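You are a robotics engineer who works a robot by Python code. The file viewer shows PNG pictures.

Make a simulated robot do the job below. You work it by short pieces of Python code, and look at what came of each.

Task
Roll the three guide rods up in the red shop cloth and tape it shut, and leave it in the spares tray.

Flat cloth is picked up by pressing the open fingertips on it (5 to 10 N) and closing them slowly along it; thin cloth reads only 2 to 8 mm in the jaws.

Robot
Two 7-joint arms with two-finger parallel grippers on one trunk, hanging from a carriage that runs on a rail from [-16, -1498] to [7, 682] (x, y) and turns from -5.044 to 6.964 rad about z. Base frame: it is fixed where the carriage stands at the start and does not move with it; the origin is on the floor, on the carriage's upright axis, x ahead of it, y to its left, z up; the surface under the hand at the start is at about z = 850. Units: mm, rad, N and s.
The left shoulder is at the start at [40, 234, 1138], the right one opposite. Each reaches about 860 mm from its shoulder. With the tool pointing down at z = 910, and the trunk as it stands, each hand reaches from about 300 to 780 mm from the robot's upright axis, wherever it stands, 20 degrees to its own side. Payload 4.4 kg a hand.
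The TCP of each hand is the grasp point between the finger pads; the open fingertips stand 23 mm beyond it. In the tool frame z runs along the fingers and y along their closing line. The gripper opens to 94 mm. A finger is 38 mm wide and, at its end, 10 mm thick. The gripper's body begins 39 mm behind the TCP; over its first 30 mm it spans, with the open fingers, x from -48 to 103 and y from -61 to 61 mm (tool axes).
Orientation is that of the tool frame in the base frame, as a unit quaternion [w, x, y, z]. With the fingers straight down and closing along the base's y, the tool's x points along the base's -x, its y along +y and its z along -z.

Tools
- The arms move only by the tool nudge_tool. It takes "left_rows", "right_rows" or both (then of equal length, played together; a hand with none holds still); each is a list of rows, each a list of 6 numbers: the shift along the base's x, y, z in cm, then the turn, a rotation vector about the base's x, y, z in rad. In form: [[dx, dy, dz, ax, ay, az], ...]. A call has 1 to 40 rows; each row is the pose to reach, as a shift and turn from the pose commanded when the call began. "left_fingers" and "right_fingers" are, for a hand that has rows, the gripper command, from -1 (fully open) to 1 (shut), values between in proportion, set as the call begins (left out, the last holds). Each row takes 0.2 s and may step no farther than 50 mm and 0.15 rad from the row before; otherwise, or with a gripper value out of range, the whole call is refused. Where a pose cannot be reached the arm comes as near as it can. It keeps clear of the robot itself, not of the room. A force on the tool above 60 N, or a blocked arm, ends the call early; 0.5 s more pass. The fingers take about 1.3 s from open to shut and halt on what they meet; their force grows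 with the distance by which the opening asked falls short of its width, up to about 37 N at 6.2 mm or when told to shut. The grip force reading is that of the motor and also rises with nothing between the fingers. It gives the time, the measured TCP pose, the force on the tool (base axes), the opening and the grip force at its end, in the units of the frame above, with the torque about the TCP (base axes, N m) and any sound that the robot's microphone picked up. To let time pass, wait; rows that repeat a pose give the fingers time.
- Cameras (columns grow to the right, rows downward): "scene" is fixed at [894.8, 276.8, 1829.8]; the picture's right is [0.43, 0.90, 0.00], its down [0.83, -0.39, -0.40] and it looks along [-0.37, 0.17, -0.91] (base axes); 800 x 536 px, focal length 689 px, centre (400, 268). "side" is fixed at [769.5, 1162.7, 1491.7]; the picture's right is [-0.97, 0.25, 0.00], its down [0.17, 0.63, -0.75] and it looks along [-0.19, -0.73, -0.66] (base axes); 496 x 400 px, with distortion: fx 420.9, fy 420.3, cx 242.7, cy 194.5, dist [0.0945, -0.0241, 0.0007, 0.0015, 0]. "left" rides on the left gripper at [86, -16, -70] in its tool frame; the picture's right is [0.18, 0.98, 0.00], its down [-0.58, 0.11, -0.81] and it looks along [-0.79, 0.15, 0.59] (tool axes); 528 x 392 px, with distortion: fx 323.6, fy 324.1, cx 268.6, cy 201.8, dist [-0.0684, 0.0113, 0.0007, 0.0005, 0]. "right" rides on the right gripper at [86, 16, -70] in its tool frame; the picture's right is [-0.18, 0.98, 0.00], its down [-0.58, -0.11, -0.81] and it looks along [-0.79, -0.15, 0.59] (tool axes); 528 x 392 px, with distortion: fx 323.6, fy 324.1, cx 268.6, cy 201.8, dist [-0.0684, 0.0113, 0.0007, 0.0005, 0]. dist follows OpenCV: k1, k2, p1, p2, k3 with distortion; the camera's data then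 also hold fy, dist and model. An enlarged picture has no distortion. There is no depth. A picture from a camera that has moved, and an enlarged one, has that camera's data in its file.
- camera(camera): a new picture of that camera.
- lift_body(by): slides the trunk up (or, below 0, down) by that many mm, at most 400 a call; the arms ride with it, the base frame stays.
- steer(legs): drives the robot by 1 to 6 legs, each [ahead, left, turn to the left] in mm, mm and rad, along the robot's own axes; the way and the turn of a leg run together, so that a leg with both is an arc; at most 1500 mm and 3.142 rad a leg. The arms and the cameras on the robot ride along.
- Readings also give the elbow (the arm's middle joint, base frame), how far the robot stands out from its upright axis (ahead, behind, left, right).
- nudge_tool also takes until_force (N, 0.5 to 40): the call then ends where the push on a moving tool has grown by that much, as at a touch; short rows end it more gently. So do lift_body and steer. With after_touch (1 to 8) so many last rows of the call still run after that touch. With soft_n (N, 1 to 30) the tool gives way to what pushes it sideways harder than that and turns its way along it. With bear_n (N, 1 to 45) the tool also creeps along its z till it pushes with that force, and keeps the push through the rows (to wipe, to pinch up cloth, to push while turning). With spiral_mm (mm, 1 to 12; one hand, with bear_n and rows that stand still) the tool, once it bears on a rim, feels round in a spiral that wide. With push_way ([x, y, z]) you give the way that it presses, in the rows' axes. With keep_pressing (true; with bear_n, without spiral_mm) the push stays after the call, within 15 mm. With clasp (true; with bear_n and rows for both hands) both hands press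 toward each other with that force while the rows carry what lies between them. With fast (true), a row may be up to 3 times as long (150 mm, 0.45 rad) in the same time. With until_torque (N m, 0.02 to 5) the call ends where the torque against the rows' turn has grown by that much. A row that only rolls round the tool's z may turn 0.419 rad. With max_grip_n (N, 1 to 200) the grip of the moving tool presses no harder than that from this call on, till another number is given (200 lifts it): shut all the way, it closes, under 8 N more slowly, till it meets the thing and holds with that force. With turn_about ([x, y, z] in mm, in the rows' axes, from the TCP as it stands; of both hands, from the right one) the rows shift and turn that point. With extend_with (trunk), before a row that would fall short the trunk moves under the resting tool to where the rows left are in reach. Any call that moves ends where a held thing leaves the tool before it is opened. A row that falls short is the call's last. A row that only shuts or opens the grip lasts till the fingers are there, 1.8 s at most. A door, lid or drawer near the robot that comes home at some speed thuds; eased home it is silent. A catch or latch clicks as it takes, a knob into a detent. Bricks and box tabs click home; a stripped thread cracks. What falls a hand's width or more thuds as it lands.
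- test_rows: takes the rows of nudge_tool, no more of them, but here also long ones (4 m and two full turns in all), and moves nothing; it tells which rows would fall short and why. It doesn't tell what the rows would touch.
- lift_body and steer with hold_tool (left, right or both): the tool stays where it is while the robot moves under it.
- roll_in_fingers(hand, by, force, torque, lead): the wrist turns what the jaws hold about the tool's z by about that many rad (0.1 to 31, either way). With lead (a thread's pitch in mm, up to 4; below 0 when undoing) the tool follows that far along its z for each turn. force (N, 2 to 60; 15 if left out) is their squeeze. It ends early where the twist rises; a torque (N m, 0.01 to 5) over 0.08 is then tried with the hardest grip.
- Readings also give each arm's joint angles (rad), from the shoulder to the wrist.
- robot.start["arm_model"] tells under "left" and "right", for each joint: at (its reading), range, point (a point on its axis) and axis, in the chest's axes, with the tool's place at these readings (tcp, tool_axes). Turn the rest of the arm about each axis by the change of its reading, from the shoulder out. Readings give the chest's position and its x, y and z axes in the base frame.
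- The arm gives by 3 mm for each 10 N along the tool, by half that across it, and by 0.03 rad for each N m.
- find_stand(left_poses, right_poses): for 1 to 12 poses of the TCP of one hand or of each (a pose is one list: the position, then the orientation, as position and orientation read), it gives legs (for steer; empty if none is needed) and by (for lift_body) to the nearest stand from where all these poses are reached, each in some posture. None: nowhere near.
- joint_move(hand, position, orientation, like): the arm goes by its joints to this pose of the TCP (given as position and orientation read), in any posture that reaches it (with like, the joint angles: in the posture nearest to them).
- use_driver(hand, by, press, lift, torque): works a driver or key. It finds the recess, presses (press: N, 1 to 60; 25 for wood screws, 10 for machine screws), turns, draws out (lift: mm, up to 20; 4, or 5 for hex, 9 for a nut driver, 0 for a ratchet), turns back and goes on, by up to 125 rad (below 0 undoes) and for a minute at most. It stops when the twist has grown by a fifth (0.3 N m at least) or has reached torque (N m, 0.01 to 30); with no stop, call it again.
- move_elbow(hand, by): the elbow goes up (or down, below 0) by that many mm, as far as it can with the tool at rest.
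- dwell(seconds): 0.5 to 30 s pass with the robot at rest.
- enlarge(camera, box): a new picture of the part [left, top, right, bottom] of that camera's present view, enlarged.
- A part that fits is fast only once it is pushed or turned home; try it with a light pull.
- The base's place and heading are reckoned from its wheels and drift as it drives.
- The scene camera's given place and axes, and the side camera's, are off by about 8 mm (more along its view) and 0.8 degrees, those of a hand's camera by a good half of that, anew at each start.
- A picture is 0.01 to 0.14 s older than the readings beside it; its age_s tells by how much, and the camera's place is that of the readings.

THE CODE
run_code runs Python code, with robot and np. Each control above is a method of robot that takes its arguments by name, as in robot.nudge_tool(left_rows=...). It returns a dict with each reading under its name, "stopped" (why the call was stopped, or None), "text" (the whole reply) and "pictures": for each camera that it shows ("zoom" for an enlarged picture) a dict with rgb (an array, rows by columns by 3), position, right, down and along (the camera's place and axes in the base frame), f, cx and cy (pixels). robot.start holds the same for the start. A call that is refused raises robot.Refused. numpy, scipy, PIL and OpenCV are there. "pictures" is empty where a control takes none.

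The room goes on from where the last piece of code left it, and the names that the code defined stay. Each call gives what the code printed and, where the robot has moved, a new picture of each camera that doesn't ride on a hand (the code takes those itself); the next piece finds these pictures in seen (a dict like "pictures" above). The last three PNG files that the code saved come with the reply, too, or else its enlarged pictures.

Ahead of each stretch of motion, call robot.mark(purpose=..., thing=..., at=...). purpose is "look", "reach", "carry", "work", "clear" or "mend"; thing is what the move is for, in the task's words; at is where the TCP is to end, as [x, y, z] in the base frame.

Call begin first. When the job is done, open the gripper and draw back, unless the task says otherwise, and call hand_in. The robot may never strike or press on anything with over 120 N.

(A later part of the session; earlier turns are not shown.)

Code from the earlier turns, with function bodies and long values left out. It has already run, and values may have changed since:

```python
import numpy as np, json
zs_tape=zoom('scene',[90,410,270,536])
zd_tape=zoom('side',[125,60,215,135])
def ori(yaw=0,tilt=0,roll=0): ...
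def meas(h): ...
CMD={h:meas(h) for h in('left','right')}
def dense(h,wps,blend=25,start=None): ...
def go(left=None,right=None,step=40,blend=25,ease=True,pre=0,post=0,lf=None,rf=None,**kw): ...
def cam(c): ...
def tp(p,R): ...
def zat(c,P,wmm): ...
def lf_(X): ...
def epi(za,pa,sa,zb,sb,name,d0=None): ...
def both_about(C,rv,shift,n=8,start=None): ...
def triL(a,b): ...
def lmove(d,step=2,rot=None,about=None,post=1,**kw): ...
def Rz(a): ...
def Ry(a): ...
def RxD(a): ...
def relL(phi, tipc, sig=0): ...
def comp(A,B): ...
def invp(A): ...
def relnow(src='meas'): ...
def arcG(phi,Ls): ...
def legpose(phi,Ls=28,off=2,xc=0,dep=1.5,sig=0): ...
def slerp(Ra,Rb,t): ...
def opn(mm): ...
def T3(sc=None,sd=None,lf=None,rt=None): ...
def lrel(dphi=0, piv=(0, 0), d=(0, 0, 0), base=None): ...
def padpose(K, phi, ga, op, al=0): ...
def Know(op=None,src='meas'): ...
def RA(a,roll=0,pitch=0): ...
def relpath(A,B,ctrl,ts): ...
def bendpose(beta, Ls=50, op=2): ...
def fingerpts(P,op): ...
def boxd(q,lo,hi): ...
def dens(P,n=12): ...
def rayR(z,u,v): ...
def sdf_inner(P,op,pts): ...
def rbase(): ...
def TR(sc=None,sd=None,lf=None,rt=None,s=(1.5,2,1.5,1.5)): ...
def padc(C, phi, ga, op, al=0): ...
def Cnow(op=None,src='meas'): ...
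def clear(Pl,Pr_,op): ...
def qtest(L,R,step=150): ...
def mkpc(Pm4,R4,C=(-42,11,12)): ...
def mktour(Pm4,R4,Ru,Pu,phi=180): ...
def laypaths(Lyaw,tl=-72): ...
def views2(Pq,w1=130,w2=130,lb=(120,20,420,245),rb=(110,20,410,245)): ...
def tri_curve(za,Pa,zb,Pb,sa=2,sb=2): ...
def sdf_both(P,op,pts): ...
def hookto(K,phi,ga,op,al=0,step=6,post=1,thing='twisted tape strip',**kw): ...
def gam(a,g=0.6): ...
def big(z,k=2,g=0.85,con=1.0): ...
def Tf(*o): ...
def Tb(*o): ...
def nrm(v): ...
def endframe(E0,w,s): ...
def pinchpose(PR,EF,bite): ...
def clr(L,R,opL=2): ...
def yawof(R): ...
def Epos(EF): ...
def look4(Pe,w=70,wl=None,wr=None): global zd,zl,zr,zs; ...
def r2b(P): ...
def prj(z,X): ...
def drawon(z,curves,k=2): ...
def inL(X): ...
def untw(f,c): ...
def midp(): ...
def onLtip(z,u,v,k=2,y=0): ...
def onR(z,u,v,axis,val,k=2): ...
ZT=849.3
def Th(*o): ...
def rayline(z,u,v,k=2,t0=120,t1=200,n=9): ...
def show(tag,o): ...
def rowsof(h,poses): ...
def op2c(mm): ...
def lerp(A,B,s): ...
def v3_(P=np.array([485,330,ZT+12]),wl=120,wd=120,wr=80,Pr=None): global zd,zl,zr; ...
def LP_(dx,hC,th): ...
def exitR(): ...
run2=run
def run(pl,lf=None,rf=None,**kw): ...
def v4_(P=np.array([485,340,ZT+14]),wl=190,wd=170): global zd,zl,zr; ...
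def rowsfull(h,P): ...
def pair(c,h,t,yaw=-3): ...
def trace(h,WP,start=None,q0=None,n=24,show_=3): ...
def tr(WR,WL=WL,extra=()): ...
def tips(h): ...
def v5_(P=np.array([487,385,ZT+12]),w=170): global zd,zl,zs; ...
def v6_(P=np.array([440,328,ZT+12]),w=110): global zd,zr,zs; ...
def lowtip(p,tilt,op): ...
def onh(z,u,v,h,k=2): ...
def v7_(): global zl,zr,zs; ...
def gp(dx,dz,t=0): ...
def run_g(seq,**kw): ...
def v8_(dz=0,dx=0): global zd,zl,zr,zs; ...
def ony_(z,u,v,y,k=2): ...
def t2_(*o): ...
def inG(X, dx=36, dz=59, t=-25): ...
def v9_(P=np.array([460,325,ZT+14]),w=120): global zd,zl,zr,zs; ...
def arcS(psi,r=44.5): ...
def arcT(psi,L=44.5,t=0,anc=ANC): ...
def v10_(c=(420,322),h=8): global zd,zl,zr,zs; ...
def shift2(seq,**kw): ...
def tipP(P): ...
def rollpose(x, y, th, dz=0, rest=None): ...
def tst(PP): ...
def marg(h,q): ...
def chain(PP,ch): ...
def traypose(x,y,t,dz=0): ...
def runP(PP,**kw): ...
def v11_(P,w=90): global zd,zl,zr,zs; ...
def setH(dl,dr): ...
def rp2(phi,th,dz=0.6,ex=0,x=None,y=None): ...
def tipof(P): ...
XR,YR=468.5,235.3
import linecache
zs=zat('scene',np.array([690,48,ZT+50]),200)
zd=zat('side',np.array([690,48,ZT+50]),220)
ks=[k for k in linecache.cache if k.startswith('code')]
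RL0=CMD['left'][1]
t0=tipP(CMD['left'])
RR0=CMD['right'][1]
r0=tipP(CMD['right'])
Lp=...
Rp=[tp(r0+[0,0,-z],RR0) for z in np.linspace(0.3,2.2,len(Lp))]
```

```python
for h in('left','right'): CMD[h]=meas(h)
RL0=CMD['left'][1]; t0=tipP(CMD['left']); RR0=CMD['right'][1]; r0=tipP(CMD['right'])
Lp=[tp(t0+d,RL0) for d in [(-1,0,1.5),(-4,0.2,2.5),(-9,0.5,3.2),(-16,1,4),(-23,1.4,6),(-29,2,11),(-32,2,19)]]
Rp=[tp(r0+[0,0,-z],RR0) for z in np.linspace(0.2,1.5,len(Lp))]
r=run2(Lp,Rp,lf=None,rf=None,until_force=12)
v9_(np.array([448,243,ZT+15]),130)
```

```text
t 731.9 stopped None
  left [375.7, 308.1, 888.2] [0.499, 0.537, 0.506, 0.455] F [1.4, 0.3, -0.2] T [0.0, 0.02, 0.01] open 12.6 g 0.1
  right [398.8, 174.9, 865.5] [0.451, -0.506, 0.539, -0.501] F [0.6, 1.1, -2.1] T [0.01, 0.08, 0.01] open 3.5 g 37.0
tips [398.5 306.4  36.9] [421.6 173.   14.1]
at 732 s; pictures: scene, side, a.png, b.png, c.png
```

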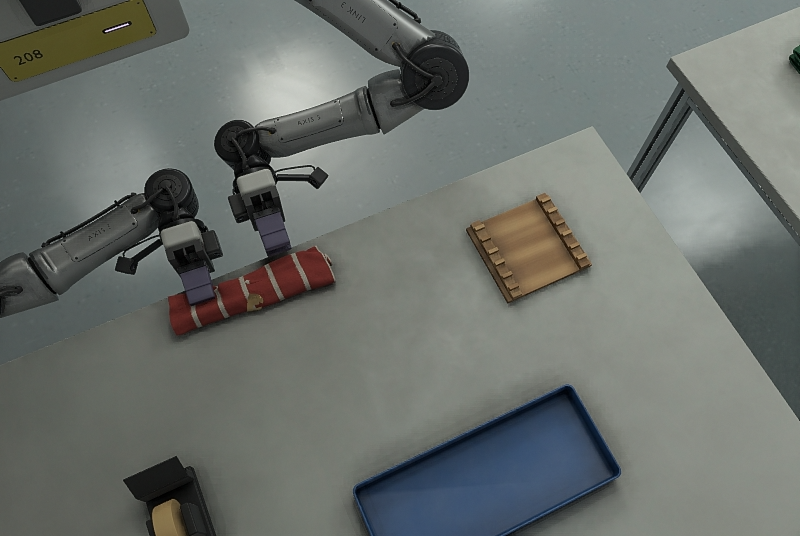

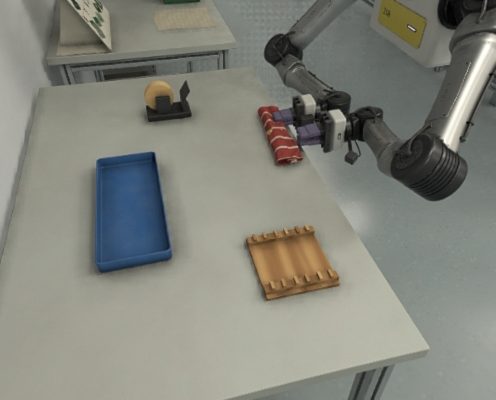

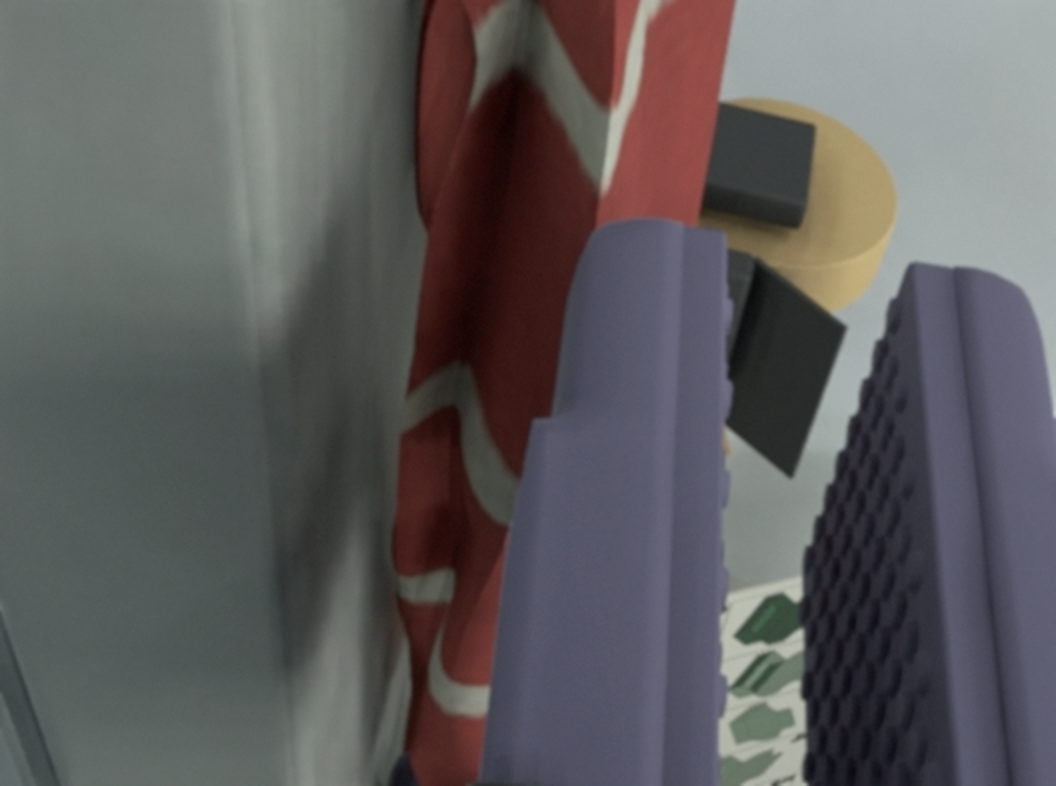

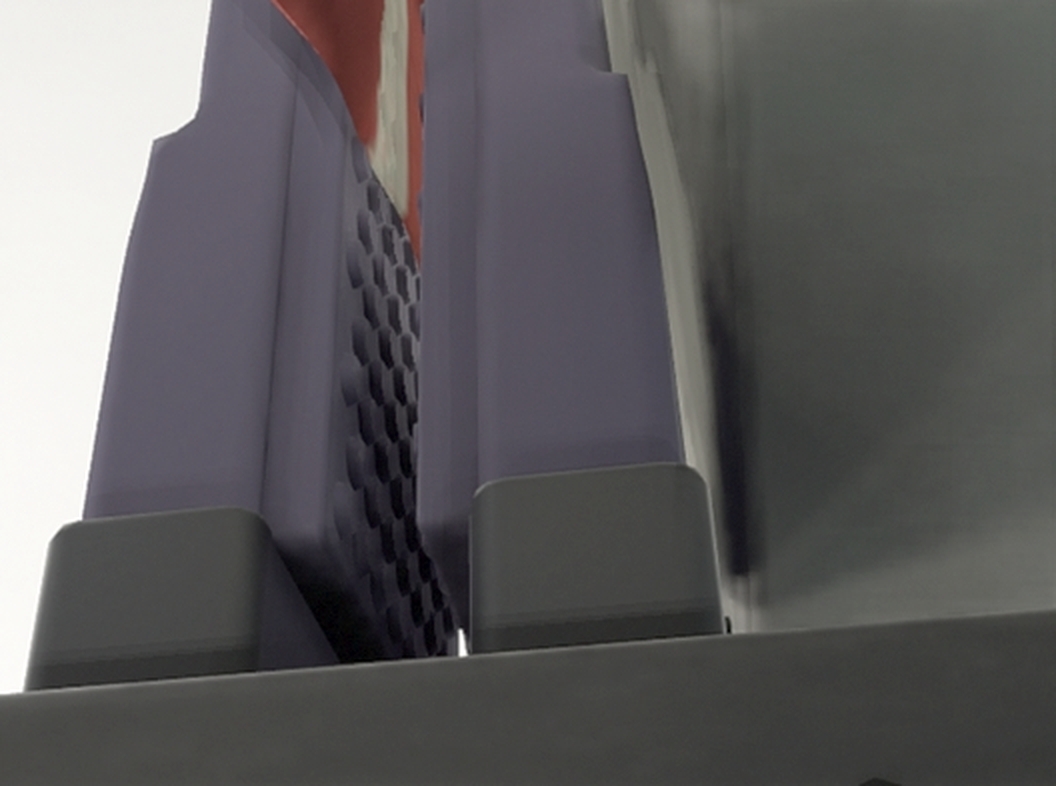

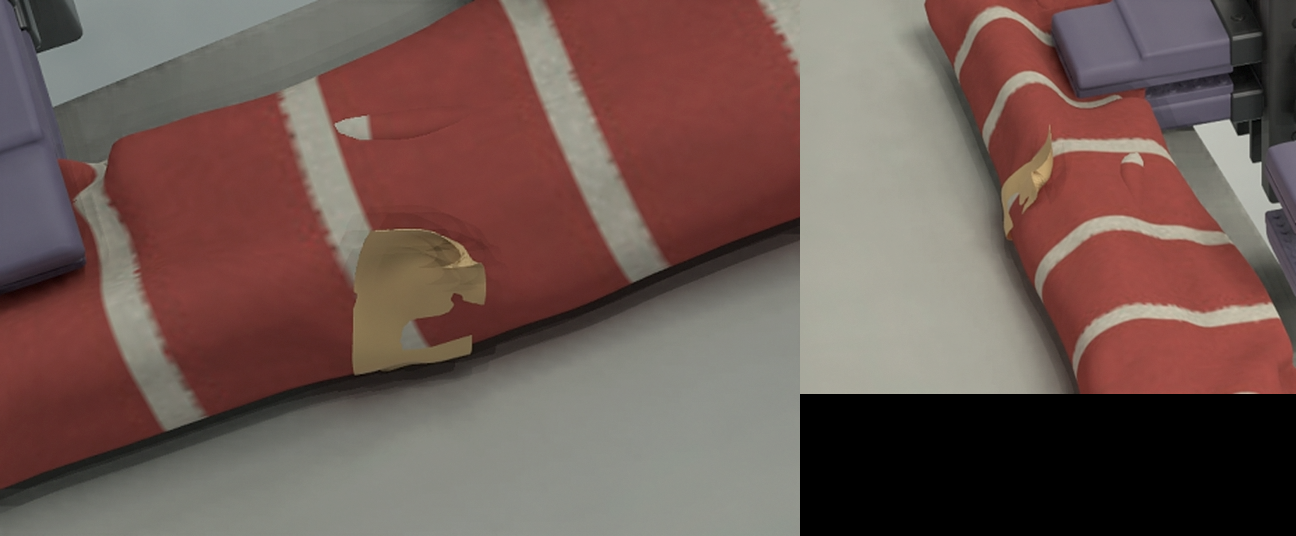

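```python
P=np.array([458,243,ZT+18])
zs=zat('scene',P,60); big(zs,1,0.55).save('a.png')
zd=zat('side',P,75); big(zd,2,0.55).save('b.png')
zd2=zat('side',np.array([448,345,ZT+15]),110); big(zd2,2,0.55).save('c.png')
```

```text
at 738 s; pictures: a.png, b.png, c.png
```

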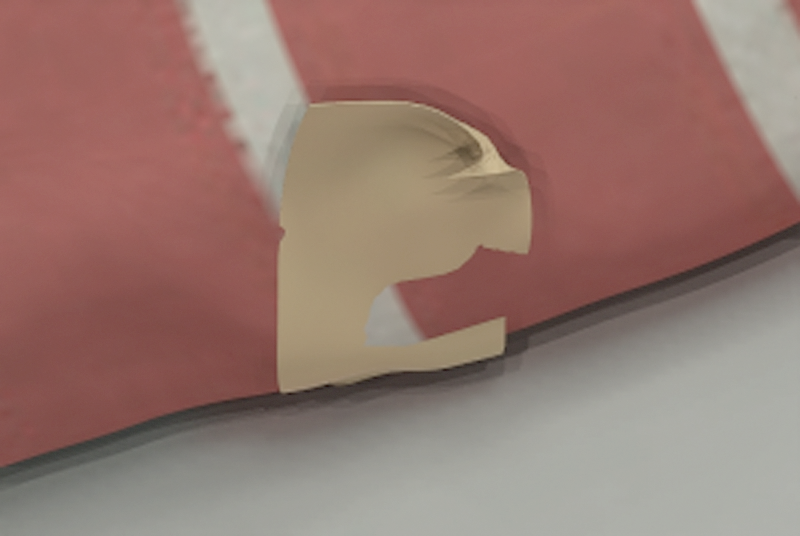

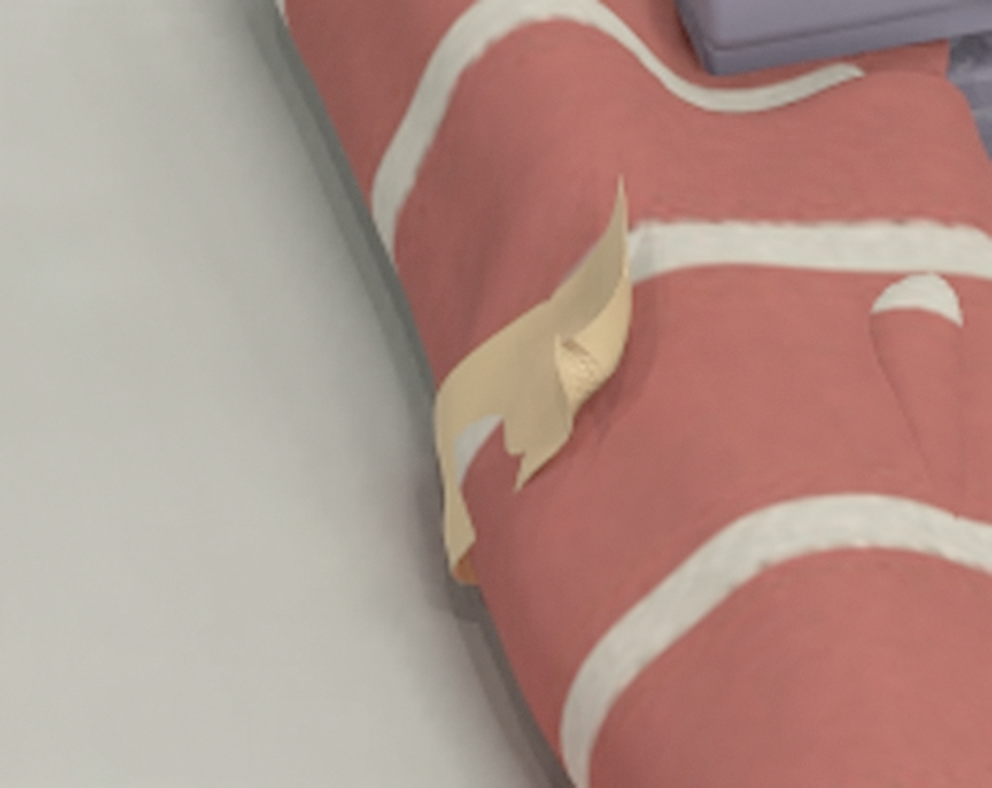

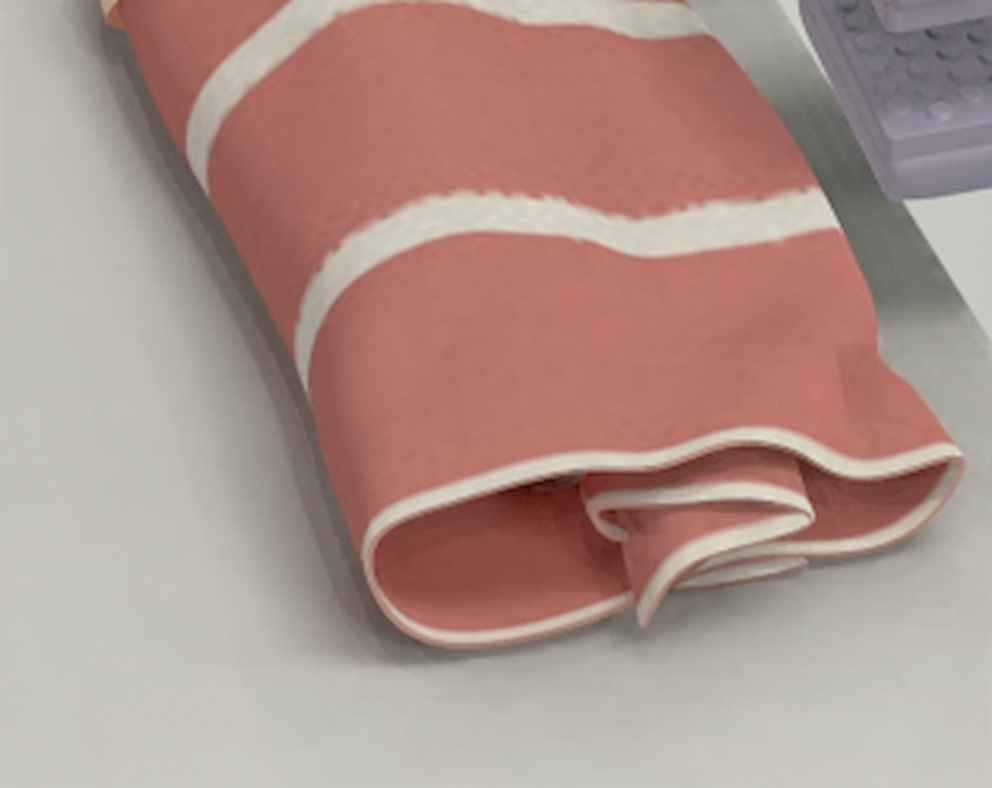

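```python
for a,b in [((309,104),(621,176)),((282,233),(550,298)),((280,392),(437,405)),((527,252),(517,488)),((504,317),(473,540)),((504,350),(455,572)),((524,172),(571,430)),((450,177),(559,337)),((397,284),(502,417)),((368,346),(455,443))]:
    print(a,t2_((zs,*a,1),(zd,*b,2)))
ZT
```

```text
(309, 104) (array([448.3, 241.3,  40.1]), [0.2, 0.2])
(282, 233) (array([451.7, 233.9,  23.8]), [0.2, 0.2])
(280, 392) (array([459.9, 227.6,  10. ]), [0.3, 0.3])
(527, 252) (array([460.7, 253.8,  18.2]), [0.1, 0.1])
(504, 317) (array([462.8, 249.3,  10.5]), [0.3, 0.3])
(504, 350) (array([464. , 248. ,   6.4]), [0.2, 0.2])
(524, 172) (array([456.7, 256.5,  25.3]), [0.5, 0.5])
(450, 177) (array([456.3, 250.2,  30.6]), [0.2, 0.2])
(397, 284) (array([458.2, 241.6,  17.4]), [0.1, 0.1])
(368, 346) (array([460.7, 236.8,  12.2]), [0.3, 0.3])
at 738 s; pictures: none, as the robot has not moved
```

```python
YW=-4
WL=[tp([404,303,ZT+62],ori(YW,-65)),tp([445,272,ZT+82],ori(YW,-10)),tp([476,236,ZT+64],ori(YW,34)),tp([467,228,ZT+50],ori(YW,40))]
print(qtest(WL,None)); print([clr(w,CMD['right']) for w in WL], clr(tp([441,228,ZT+20],ori(YW,0)),CMD['right']))
q=trace('left',WL,n=24,show_=4) if False else None
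```

```text
every row is in reach
[30.9, 52.5, 64.6, 47.6] 11.4
at 741 s; pictures: scene, side
```

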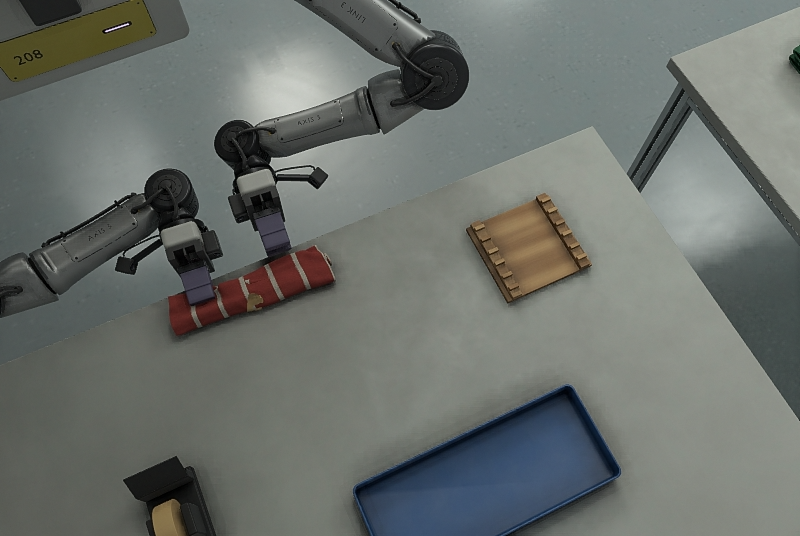

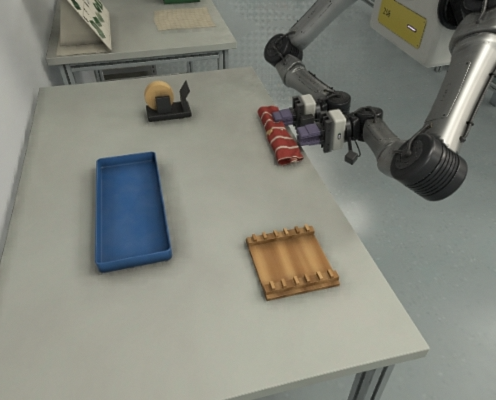

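```python
robot.mark(purpose='reach',thing='tape on the roll',at=[float(v) for v in WL[-1][0].round()])
r=go(left=WL,step=26,blend=25,lf=0)
print(r['stopped'],tips('left'),tips('right'))
zl=zat('left',np.array([456,243,ZT+18]),80); big(zl,2,0.6).save('a.png')
big(cam('left'),2,0.7).save('b.png')
zd=zat('side',np.array([458,243,ZT+18]),100); big(zd,2,0.55).save('c.png')
```

```text
t 747.9 stopped None
  left [482.5, 227.5, 916.3] [-0.25, 0.685, 0.642, -0.235] F [-0.7, -0.5, -0.1] T [0.02, 0.02, 0.0] open 0.0 g 25.6
  right [400.1, 174.9, 867.2] [0.451, -0.506, 0.538, -0.501] F [-0.7, 0.0, -0.3] T [0.05, 0.06, 0.01] open 3.5 g 37.1
None [467.7 228.4  49.4] [422.9 173.   15.8]
at 749 s; pictures: scene, side, a.png, b.png, c.png
```

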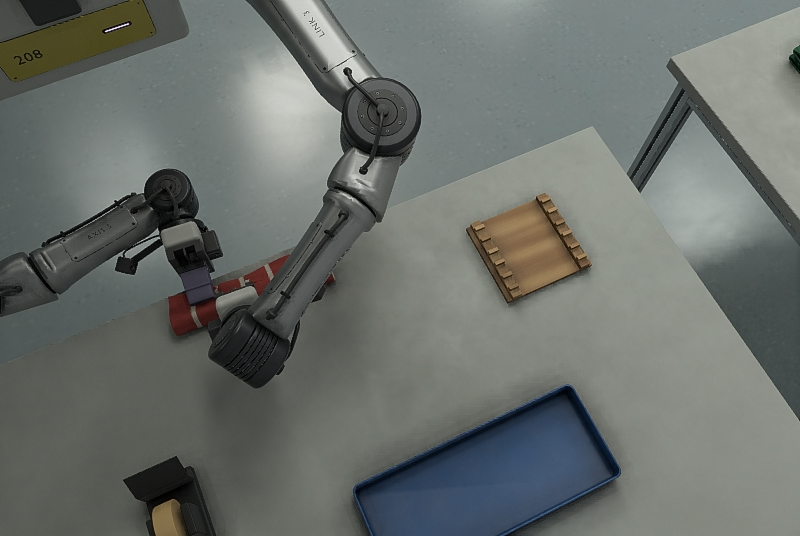

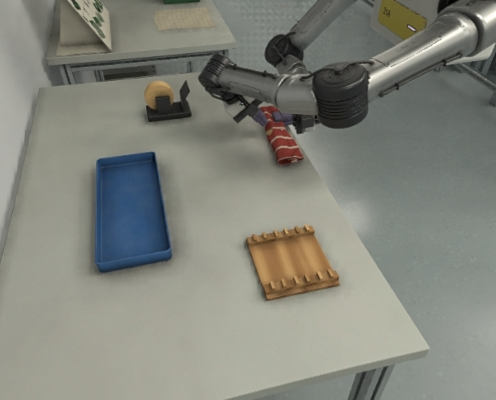

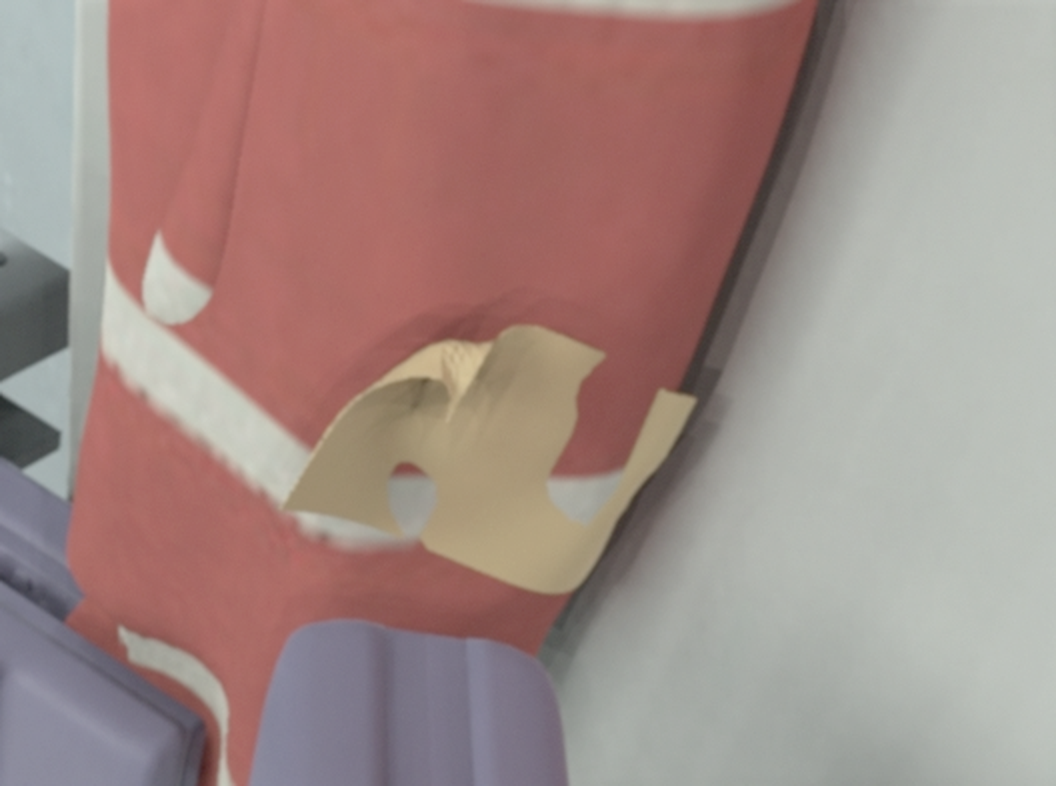

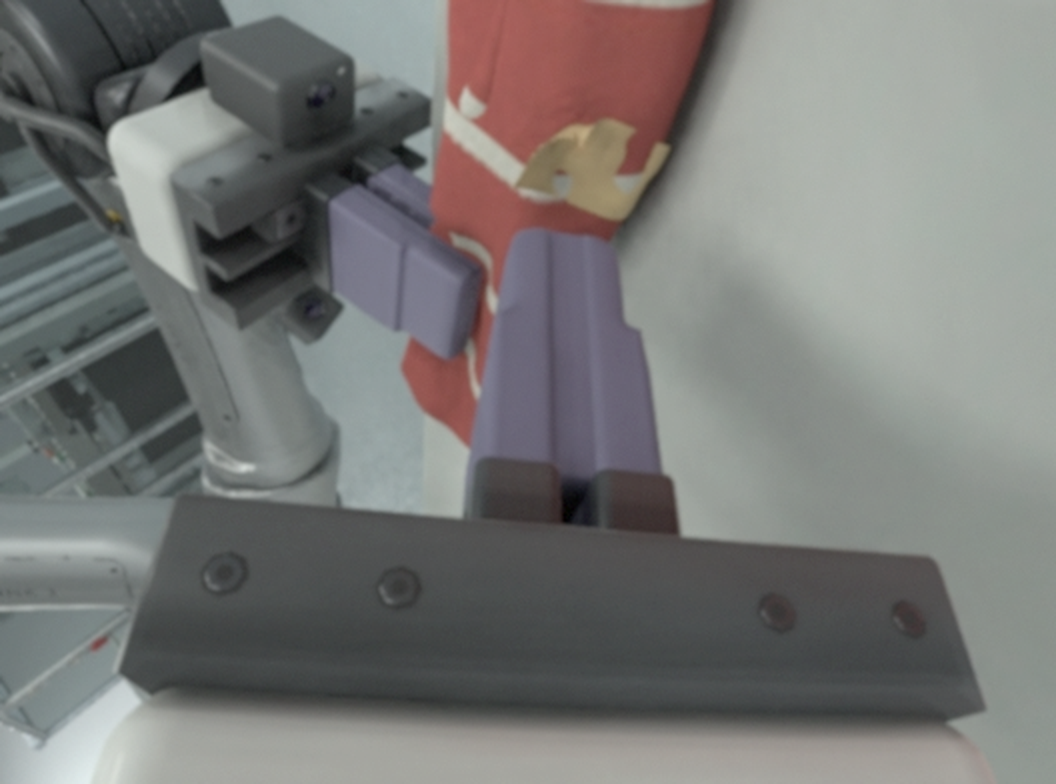

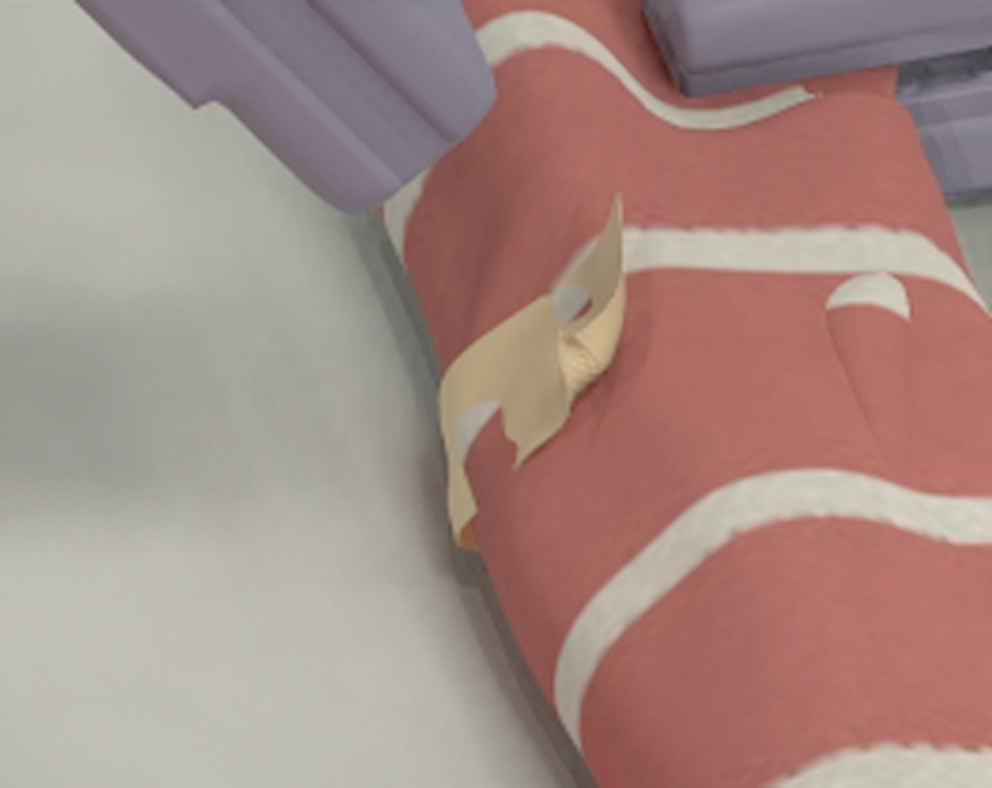

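```python
Rp=ori(YW,40); ax=Rp.apply([0,0,1]); t0=tipP(CMD['left'])+[0,1.5,0]
ds=[4,9,14,18,21.5,24.5,27,29,31,33,35,37,39]
Lp=[tp(t0+ax*d,Rp) for d in ds]
robot.mark(purpose='work',thing='tape on the roll',at=[float(v) for v in Lp[-3][0].round()])
r=run2(Lp,None,until_force=7)
print(tips('left'),tips('right'))
def v12_(P=(452,243,18)):
    global zl,zd
    P=np.array(P,float)+[0,0,ZT]
    zl=zat('left',P,80); big(zl,2,0.6).save('a.png')
    zd=zat('side',P,100); big(zd,2,0.55).save('b.png')
v12_()
```

```text
t 751.9 stopped stopped in row 11 (left hand): the force on the tool changed by as much as was asked; the commanded pose now lies on the row's line, as far along as the tool got
  left [464.7, 229.6, 895.0] [-0.249, 0.685, 0.643, -0.235] F [-0.6, 0.8, 1.5] T [0.04, -0.02, 0.02] open 0.0 g 25.7
  right [400.2, 174.8, 866.3] [0.45, -0.507, 0.541, -0.498] F [0.7, -0.8, -1.3] T [0.02, 0.12, -0.01] open 3.5 g 36.9
[449.9 230.5  28.1] [423.  172.9  14.7]
at 752 s; pictures: scene, side, a.png, b.png
```

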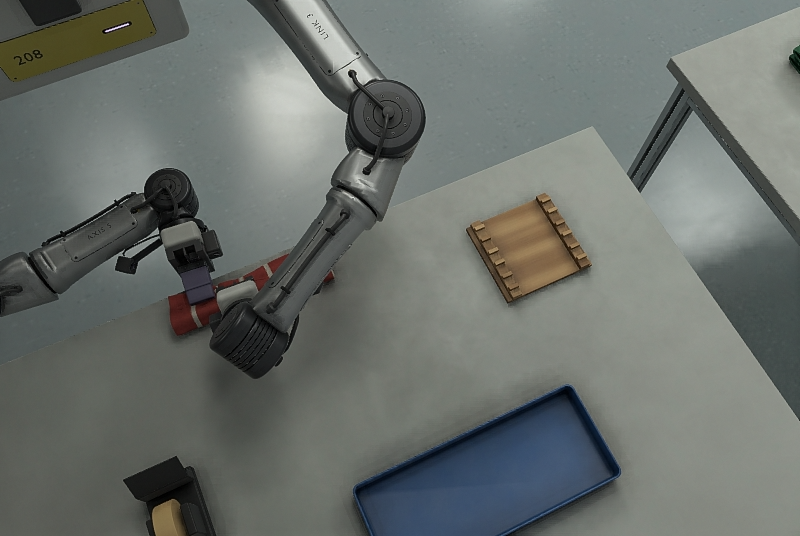

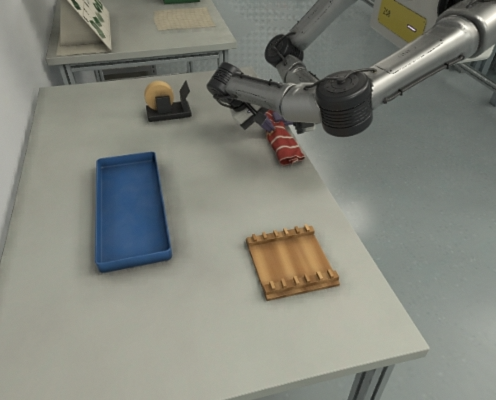

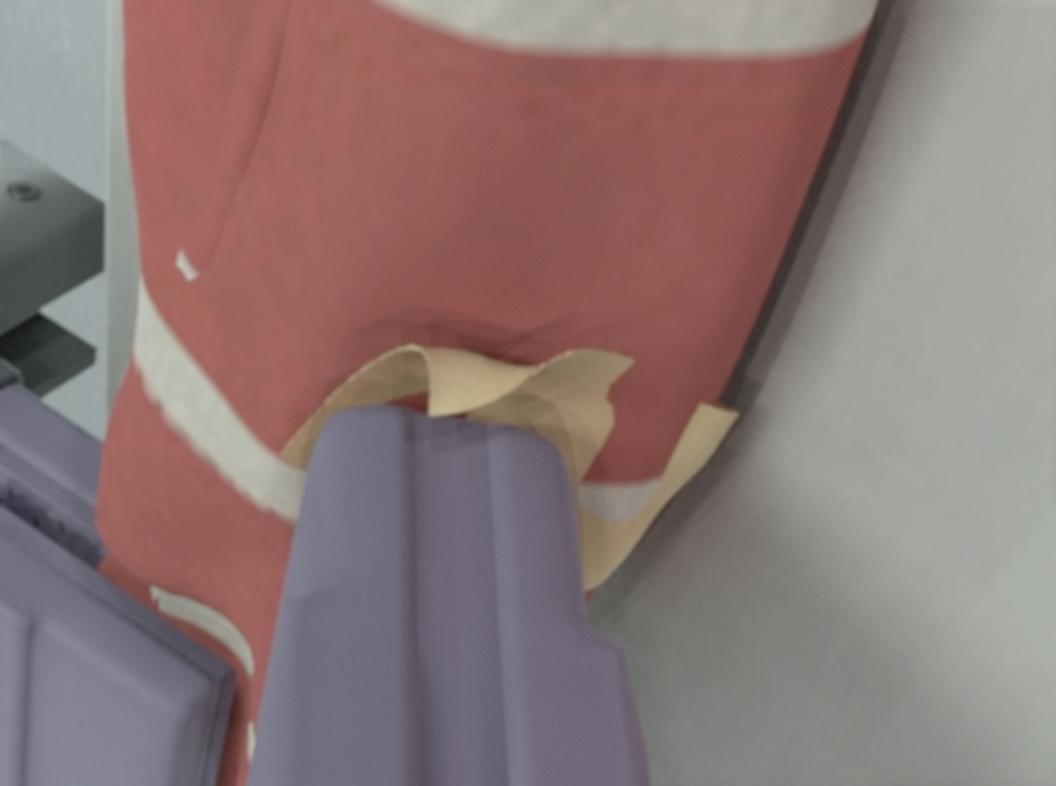

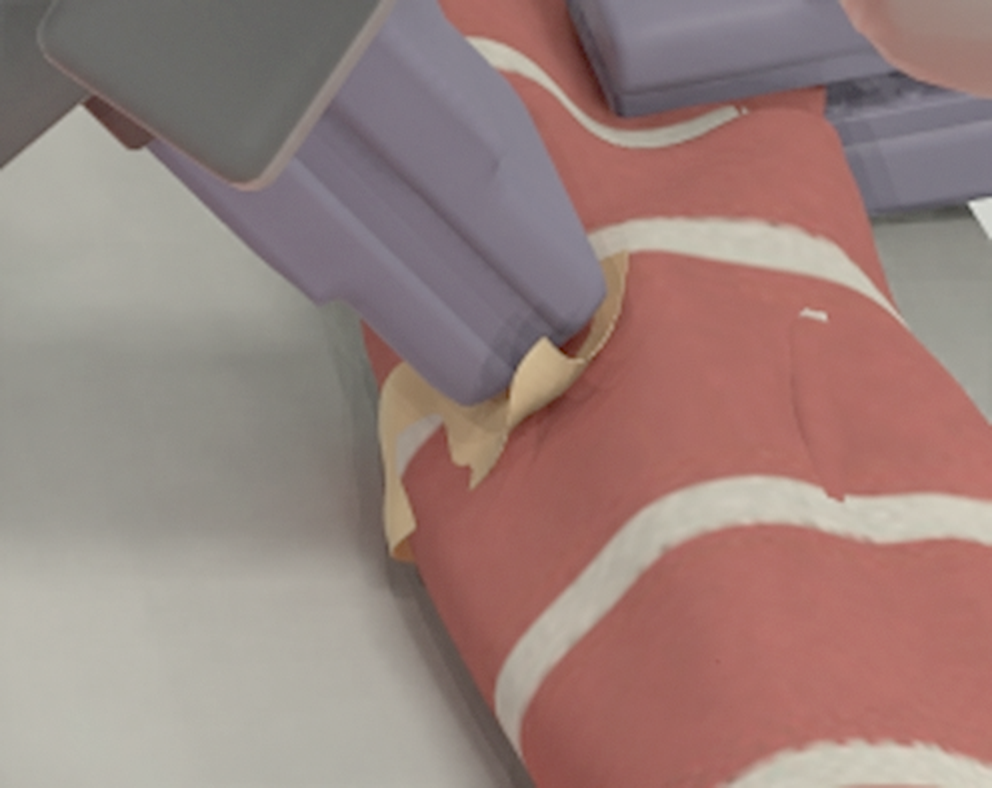

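```python
CMD['left']=meas('left')
Lp=[tp([x,230.5,ZT+h],ori(YW,t)) for x,h,t in [(450,30,36),(449.5,31.5,30),(448.3,32.7,24),(446.8,33.3,18),(445.3,33.2,13),(444.5,32.2,10),(444.2,30.5,10),(444,29,10),(443.8,27.5,10),(443.6,26,10),(443.4,24.5,10),(443.2,23,10),(443,21.5,10),(442.8,20,10)]]
print(clr(Lp[-1],CMD['right']))
r=run2(Lp,None,until_force=11)
print(tips('left'),tips('right'))
v12_((448,243,18))
```

```text
21.3
t 754.8 stopped stopped in row 12 (left hand): the force on the tool changed by as much as was asked; the commanded pose now lies on the row's line, as far along as the tool got
  left [447.3, 229.5, 901.8] [-0.064, 0.729, 0.679, -0.058] F [-0.1, 0.8, 2.3] T [-0.01, -0.02, -0.01] open 0.0 g 25.8
  right [399.8, 175.0, 866.5] [0.45, -0.507, 0.542, -0.497] F [-0.5, -1.2, -2.8] T [0.02, 0.11, -0.02] open 3.5 g 36.8
[443.4 229.8  29.8] [422.6 173.1  14.9]
at 755 s; pictures: scene, side, a.png, b.png
```

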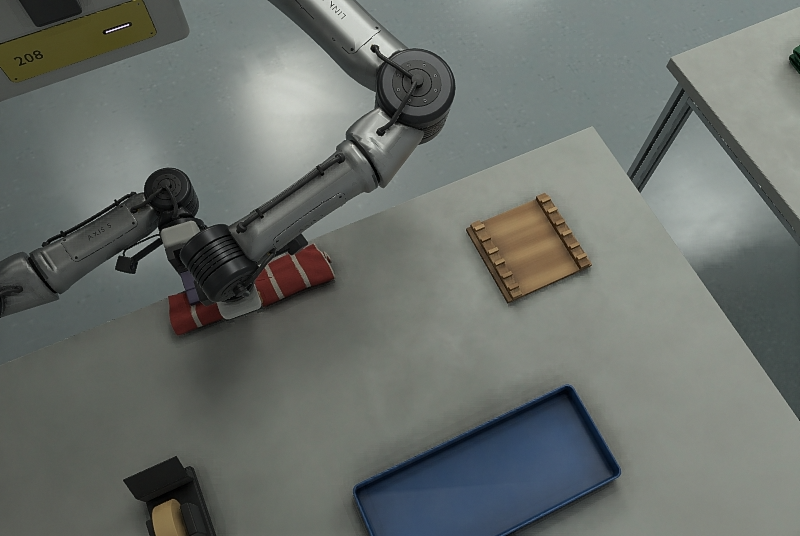

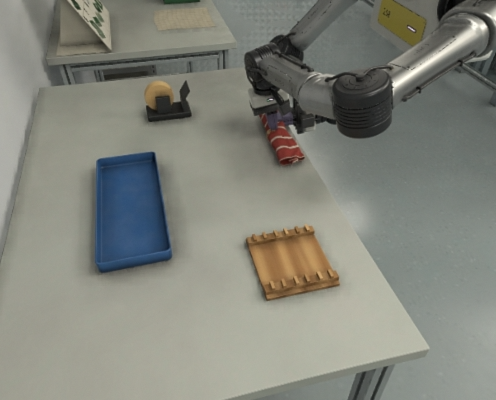

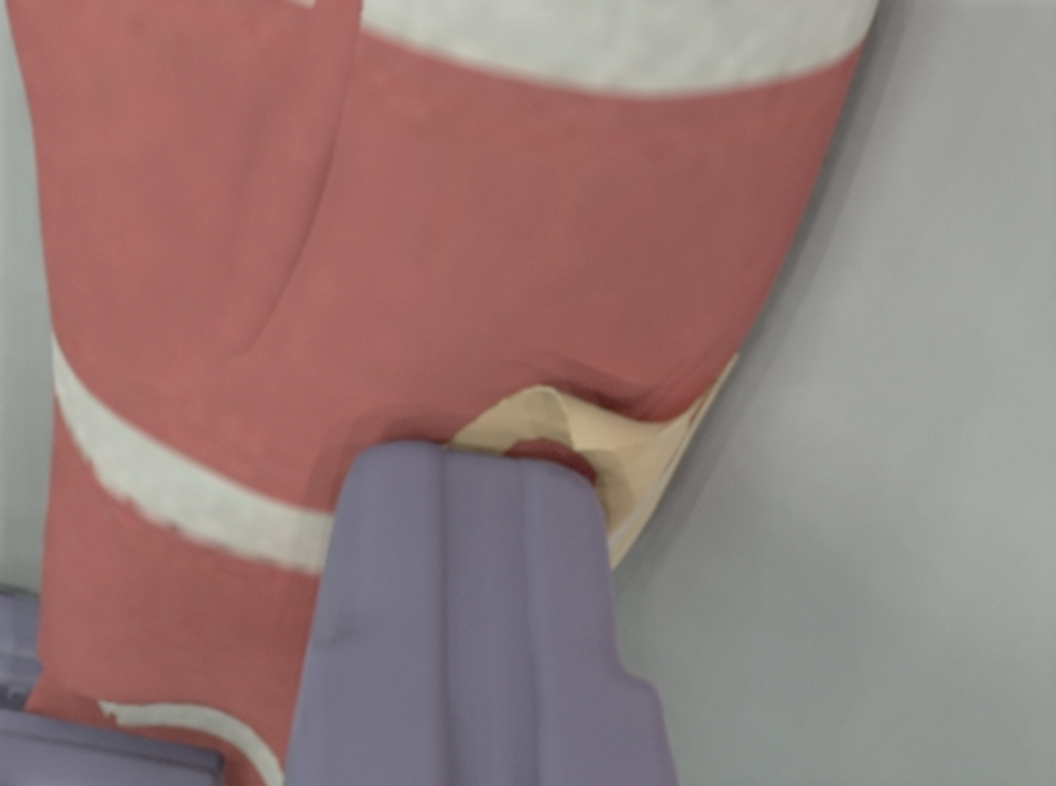

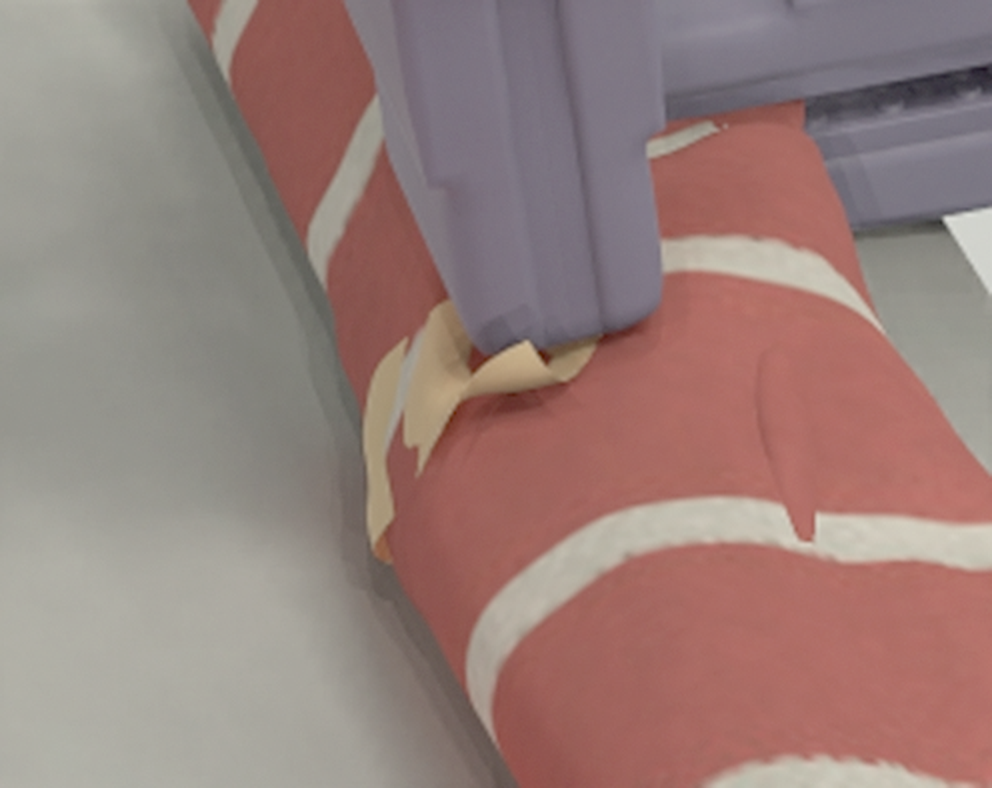

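```python
CMD['left']=meas('left'); t0=tipP(CMD['left']); Rp=CMD['left'][1]
Lp=[tp(t0+[0,0,-z],Rp) for z in (1,2,3,3.6,3.6,3.6,3.6,3.6)]
r=run2(Lp,None,until_force=22); print(r.get('left_mean force'))
if r['stopped'] is not None: CMD['left']=meas('left')
Lp=[tp(t0+[dx,0,z],ori(YW,t)) for dx,z,t in [(0,-1,10),(0.3,1.5,10),(1,4,11),(2.5,8,13),(5,13,16),(9,18,20)]]
robot.mark(purpose='clear',thing='tape on the roll',at=[float(v) for v in Lp[-1][0].round()])
r=run2(Lp,None)
v12_((450,243,18))
```

```text
t 756.8 stopped None
  left [447.1, 229.0, 900.5] [-0.063, 0.729, 0.679, -0.059] F [1.1, 0.9, 9.1] T [-0.06, 0.03, 0.01] open 0.0 g 25.7
  right [399.9, 174.9, 865.9] [0.45, -0.507, 0.543, -0.496] F [-0.8, -0.2, -3.2] T [0.08, 0.14, -0.01] open 3.5 g 37.3
[0.28, -0.02, 9.04]
t 758.4 stopped None
  left [459.7, 228.7, 919.1] [-0.129, 0.72, 0.671, -0.12] F [-0.8, 0.1, 0.2] T [0.01, 0.0, -0.02] open 0.0 g 25.8
  right [399.7, 174.9, 866.2] [0.45, -0.507, 0.543, -0.496] F [1.1, 0.6, -1.0] T [0.04, 0.06, -0.01] open 3.5 g 36.8
at 758 s; pictures: scene, side, a.png, b.png
```

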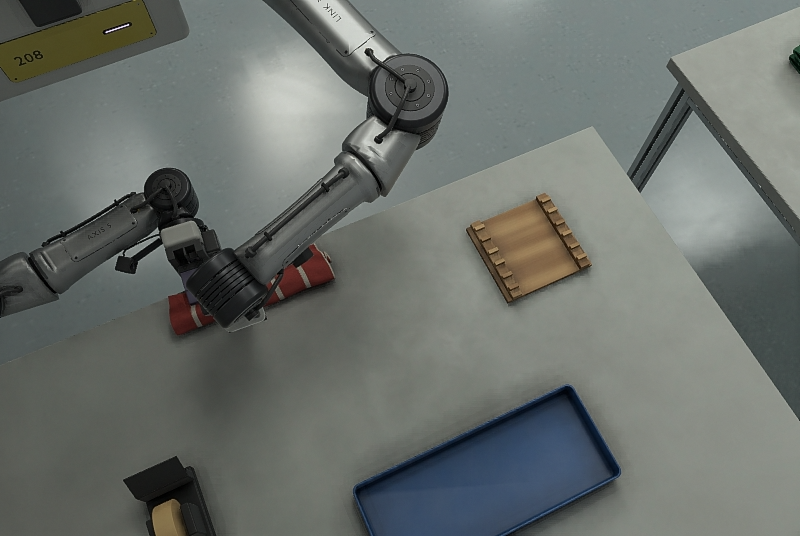

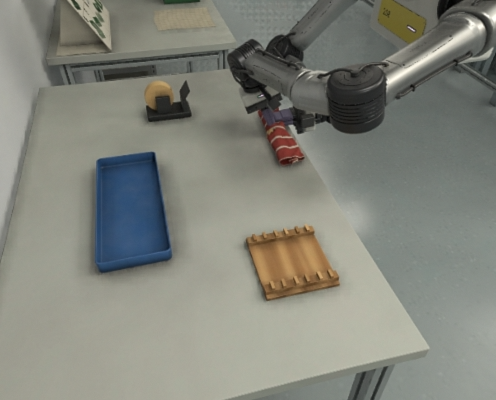

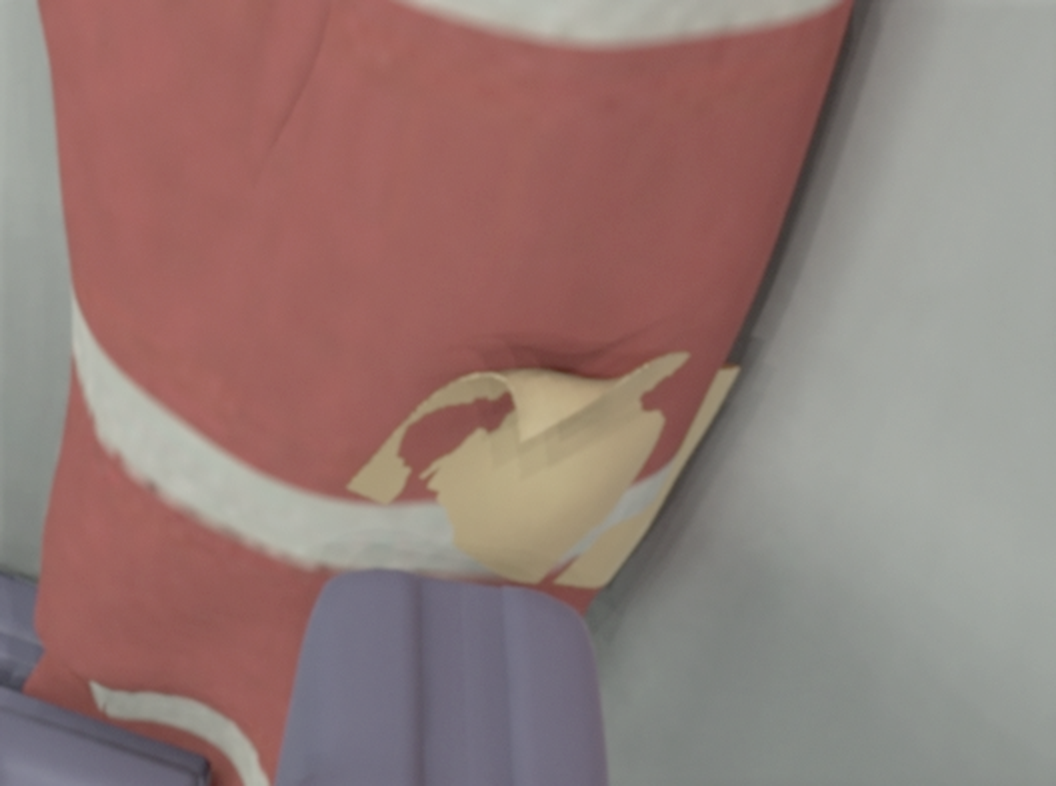

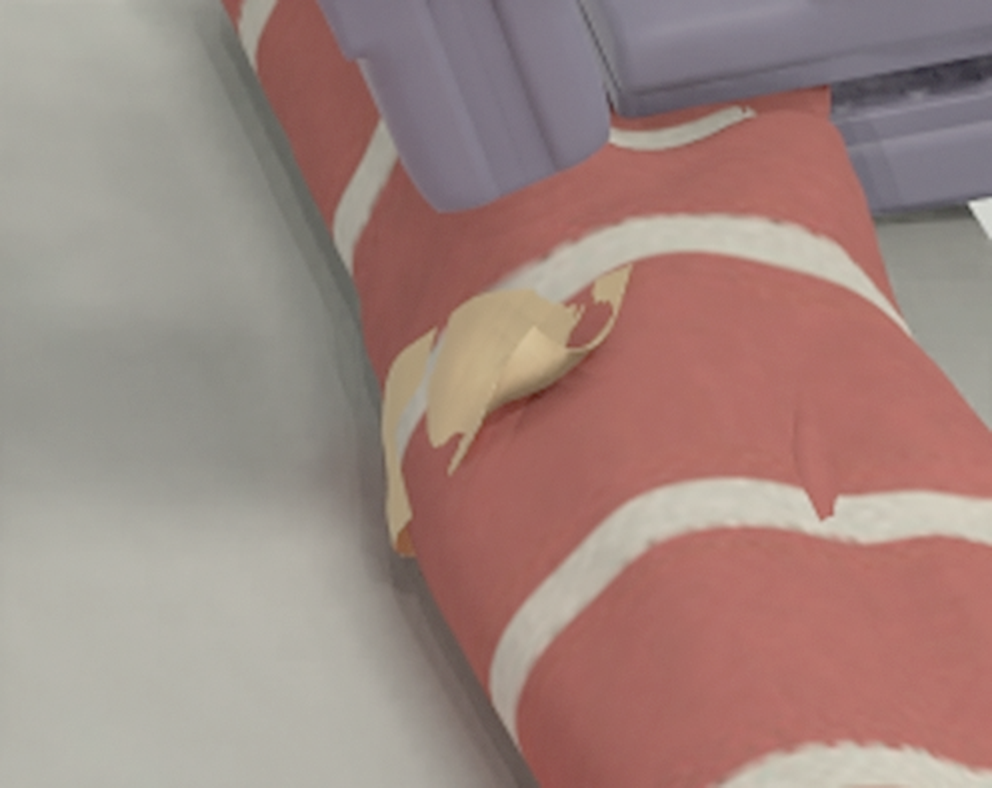

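```python
CMD['right']=meas('right')
ts=[-84,-82,-79,-75,-70,-64,-58,-52,-46,-40,-34,-28,-22,-16,-10,-5,-1,0]
dzs=np.interp(ts,[-85,-68,-50,-25,0],[-4.5,-3.0,-1.2,0.3,1.2])
Rp_=[rollpose(XR,YR,t,dz)[1] for t,dz in zip(ts,dzs)]
WL=[tp([455,262,ZT+62],ori(YW,8)),tp([440,300,ZT+70],ori(YW,-20)),tp([425,300,ZT+62],ori(YW,-42))]
at,L_=dense('left',WL,20)
ss=np.interp(np.arange(1,len(ts)+1),[0,1,6,12,16,18],[0,0.05,0.5,0.86,0.99,1])
Lp=[at(s*L_) for s in ss]
print([clr(a,b) for a,b in zip(Lp,Rp_)])
print(tst(list(zip(Lp,Rp_))))
```

```text
[41.4, 55.0, 45.3, 33.0, 19.8, 20.6, 23.6, 30.0, 32.5, 30.3, 31.9, 34.6, 31.9, 34.9, 31.7, 34.2, 32.4, 32.5]
every row is in reach
at 758 s; pictures: scene, side
```

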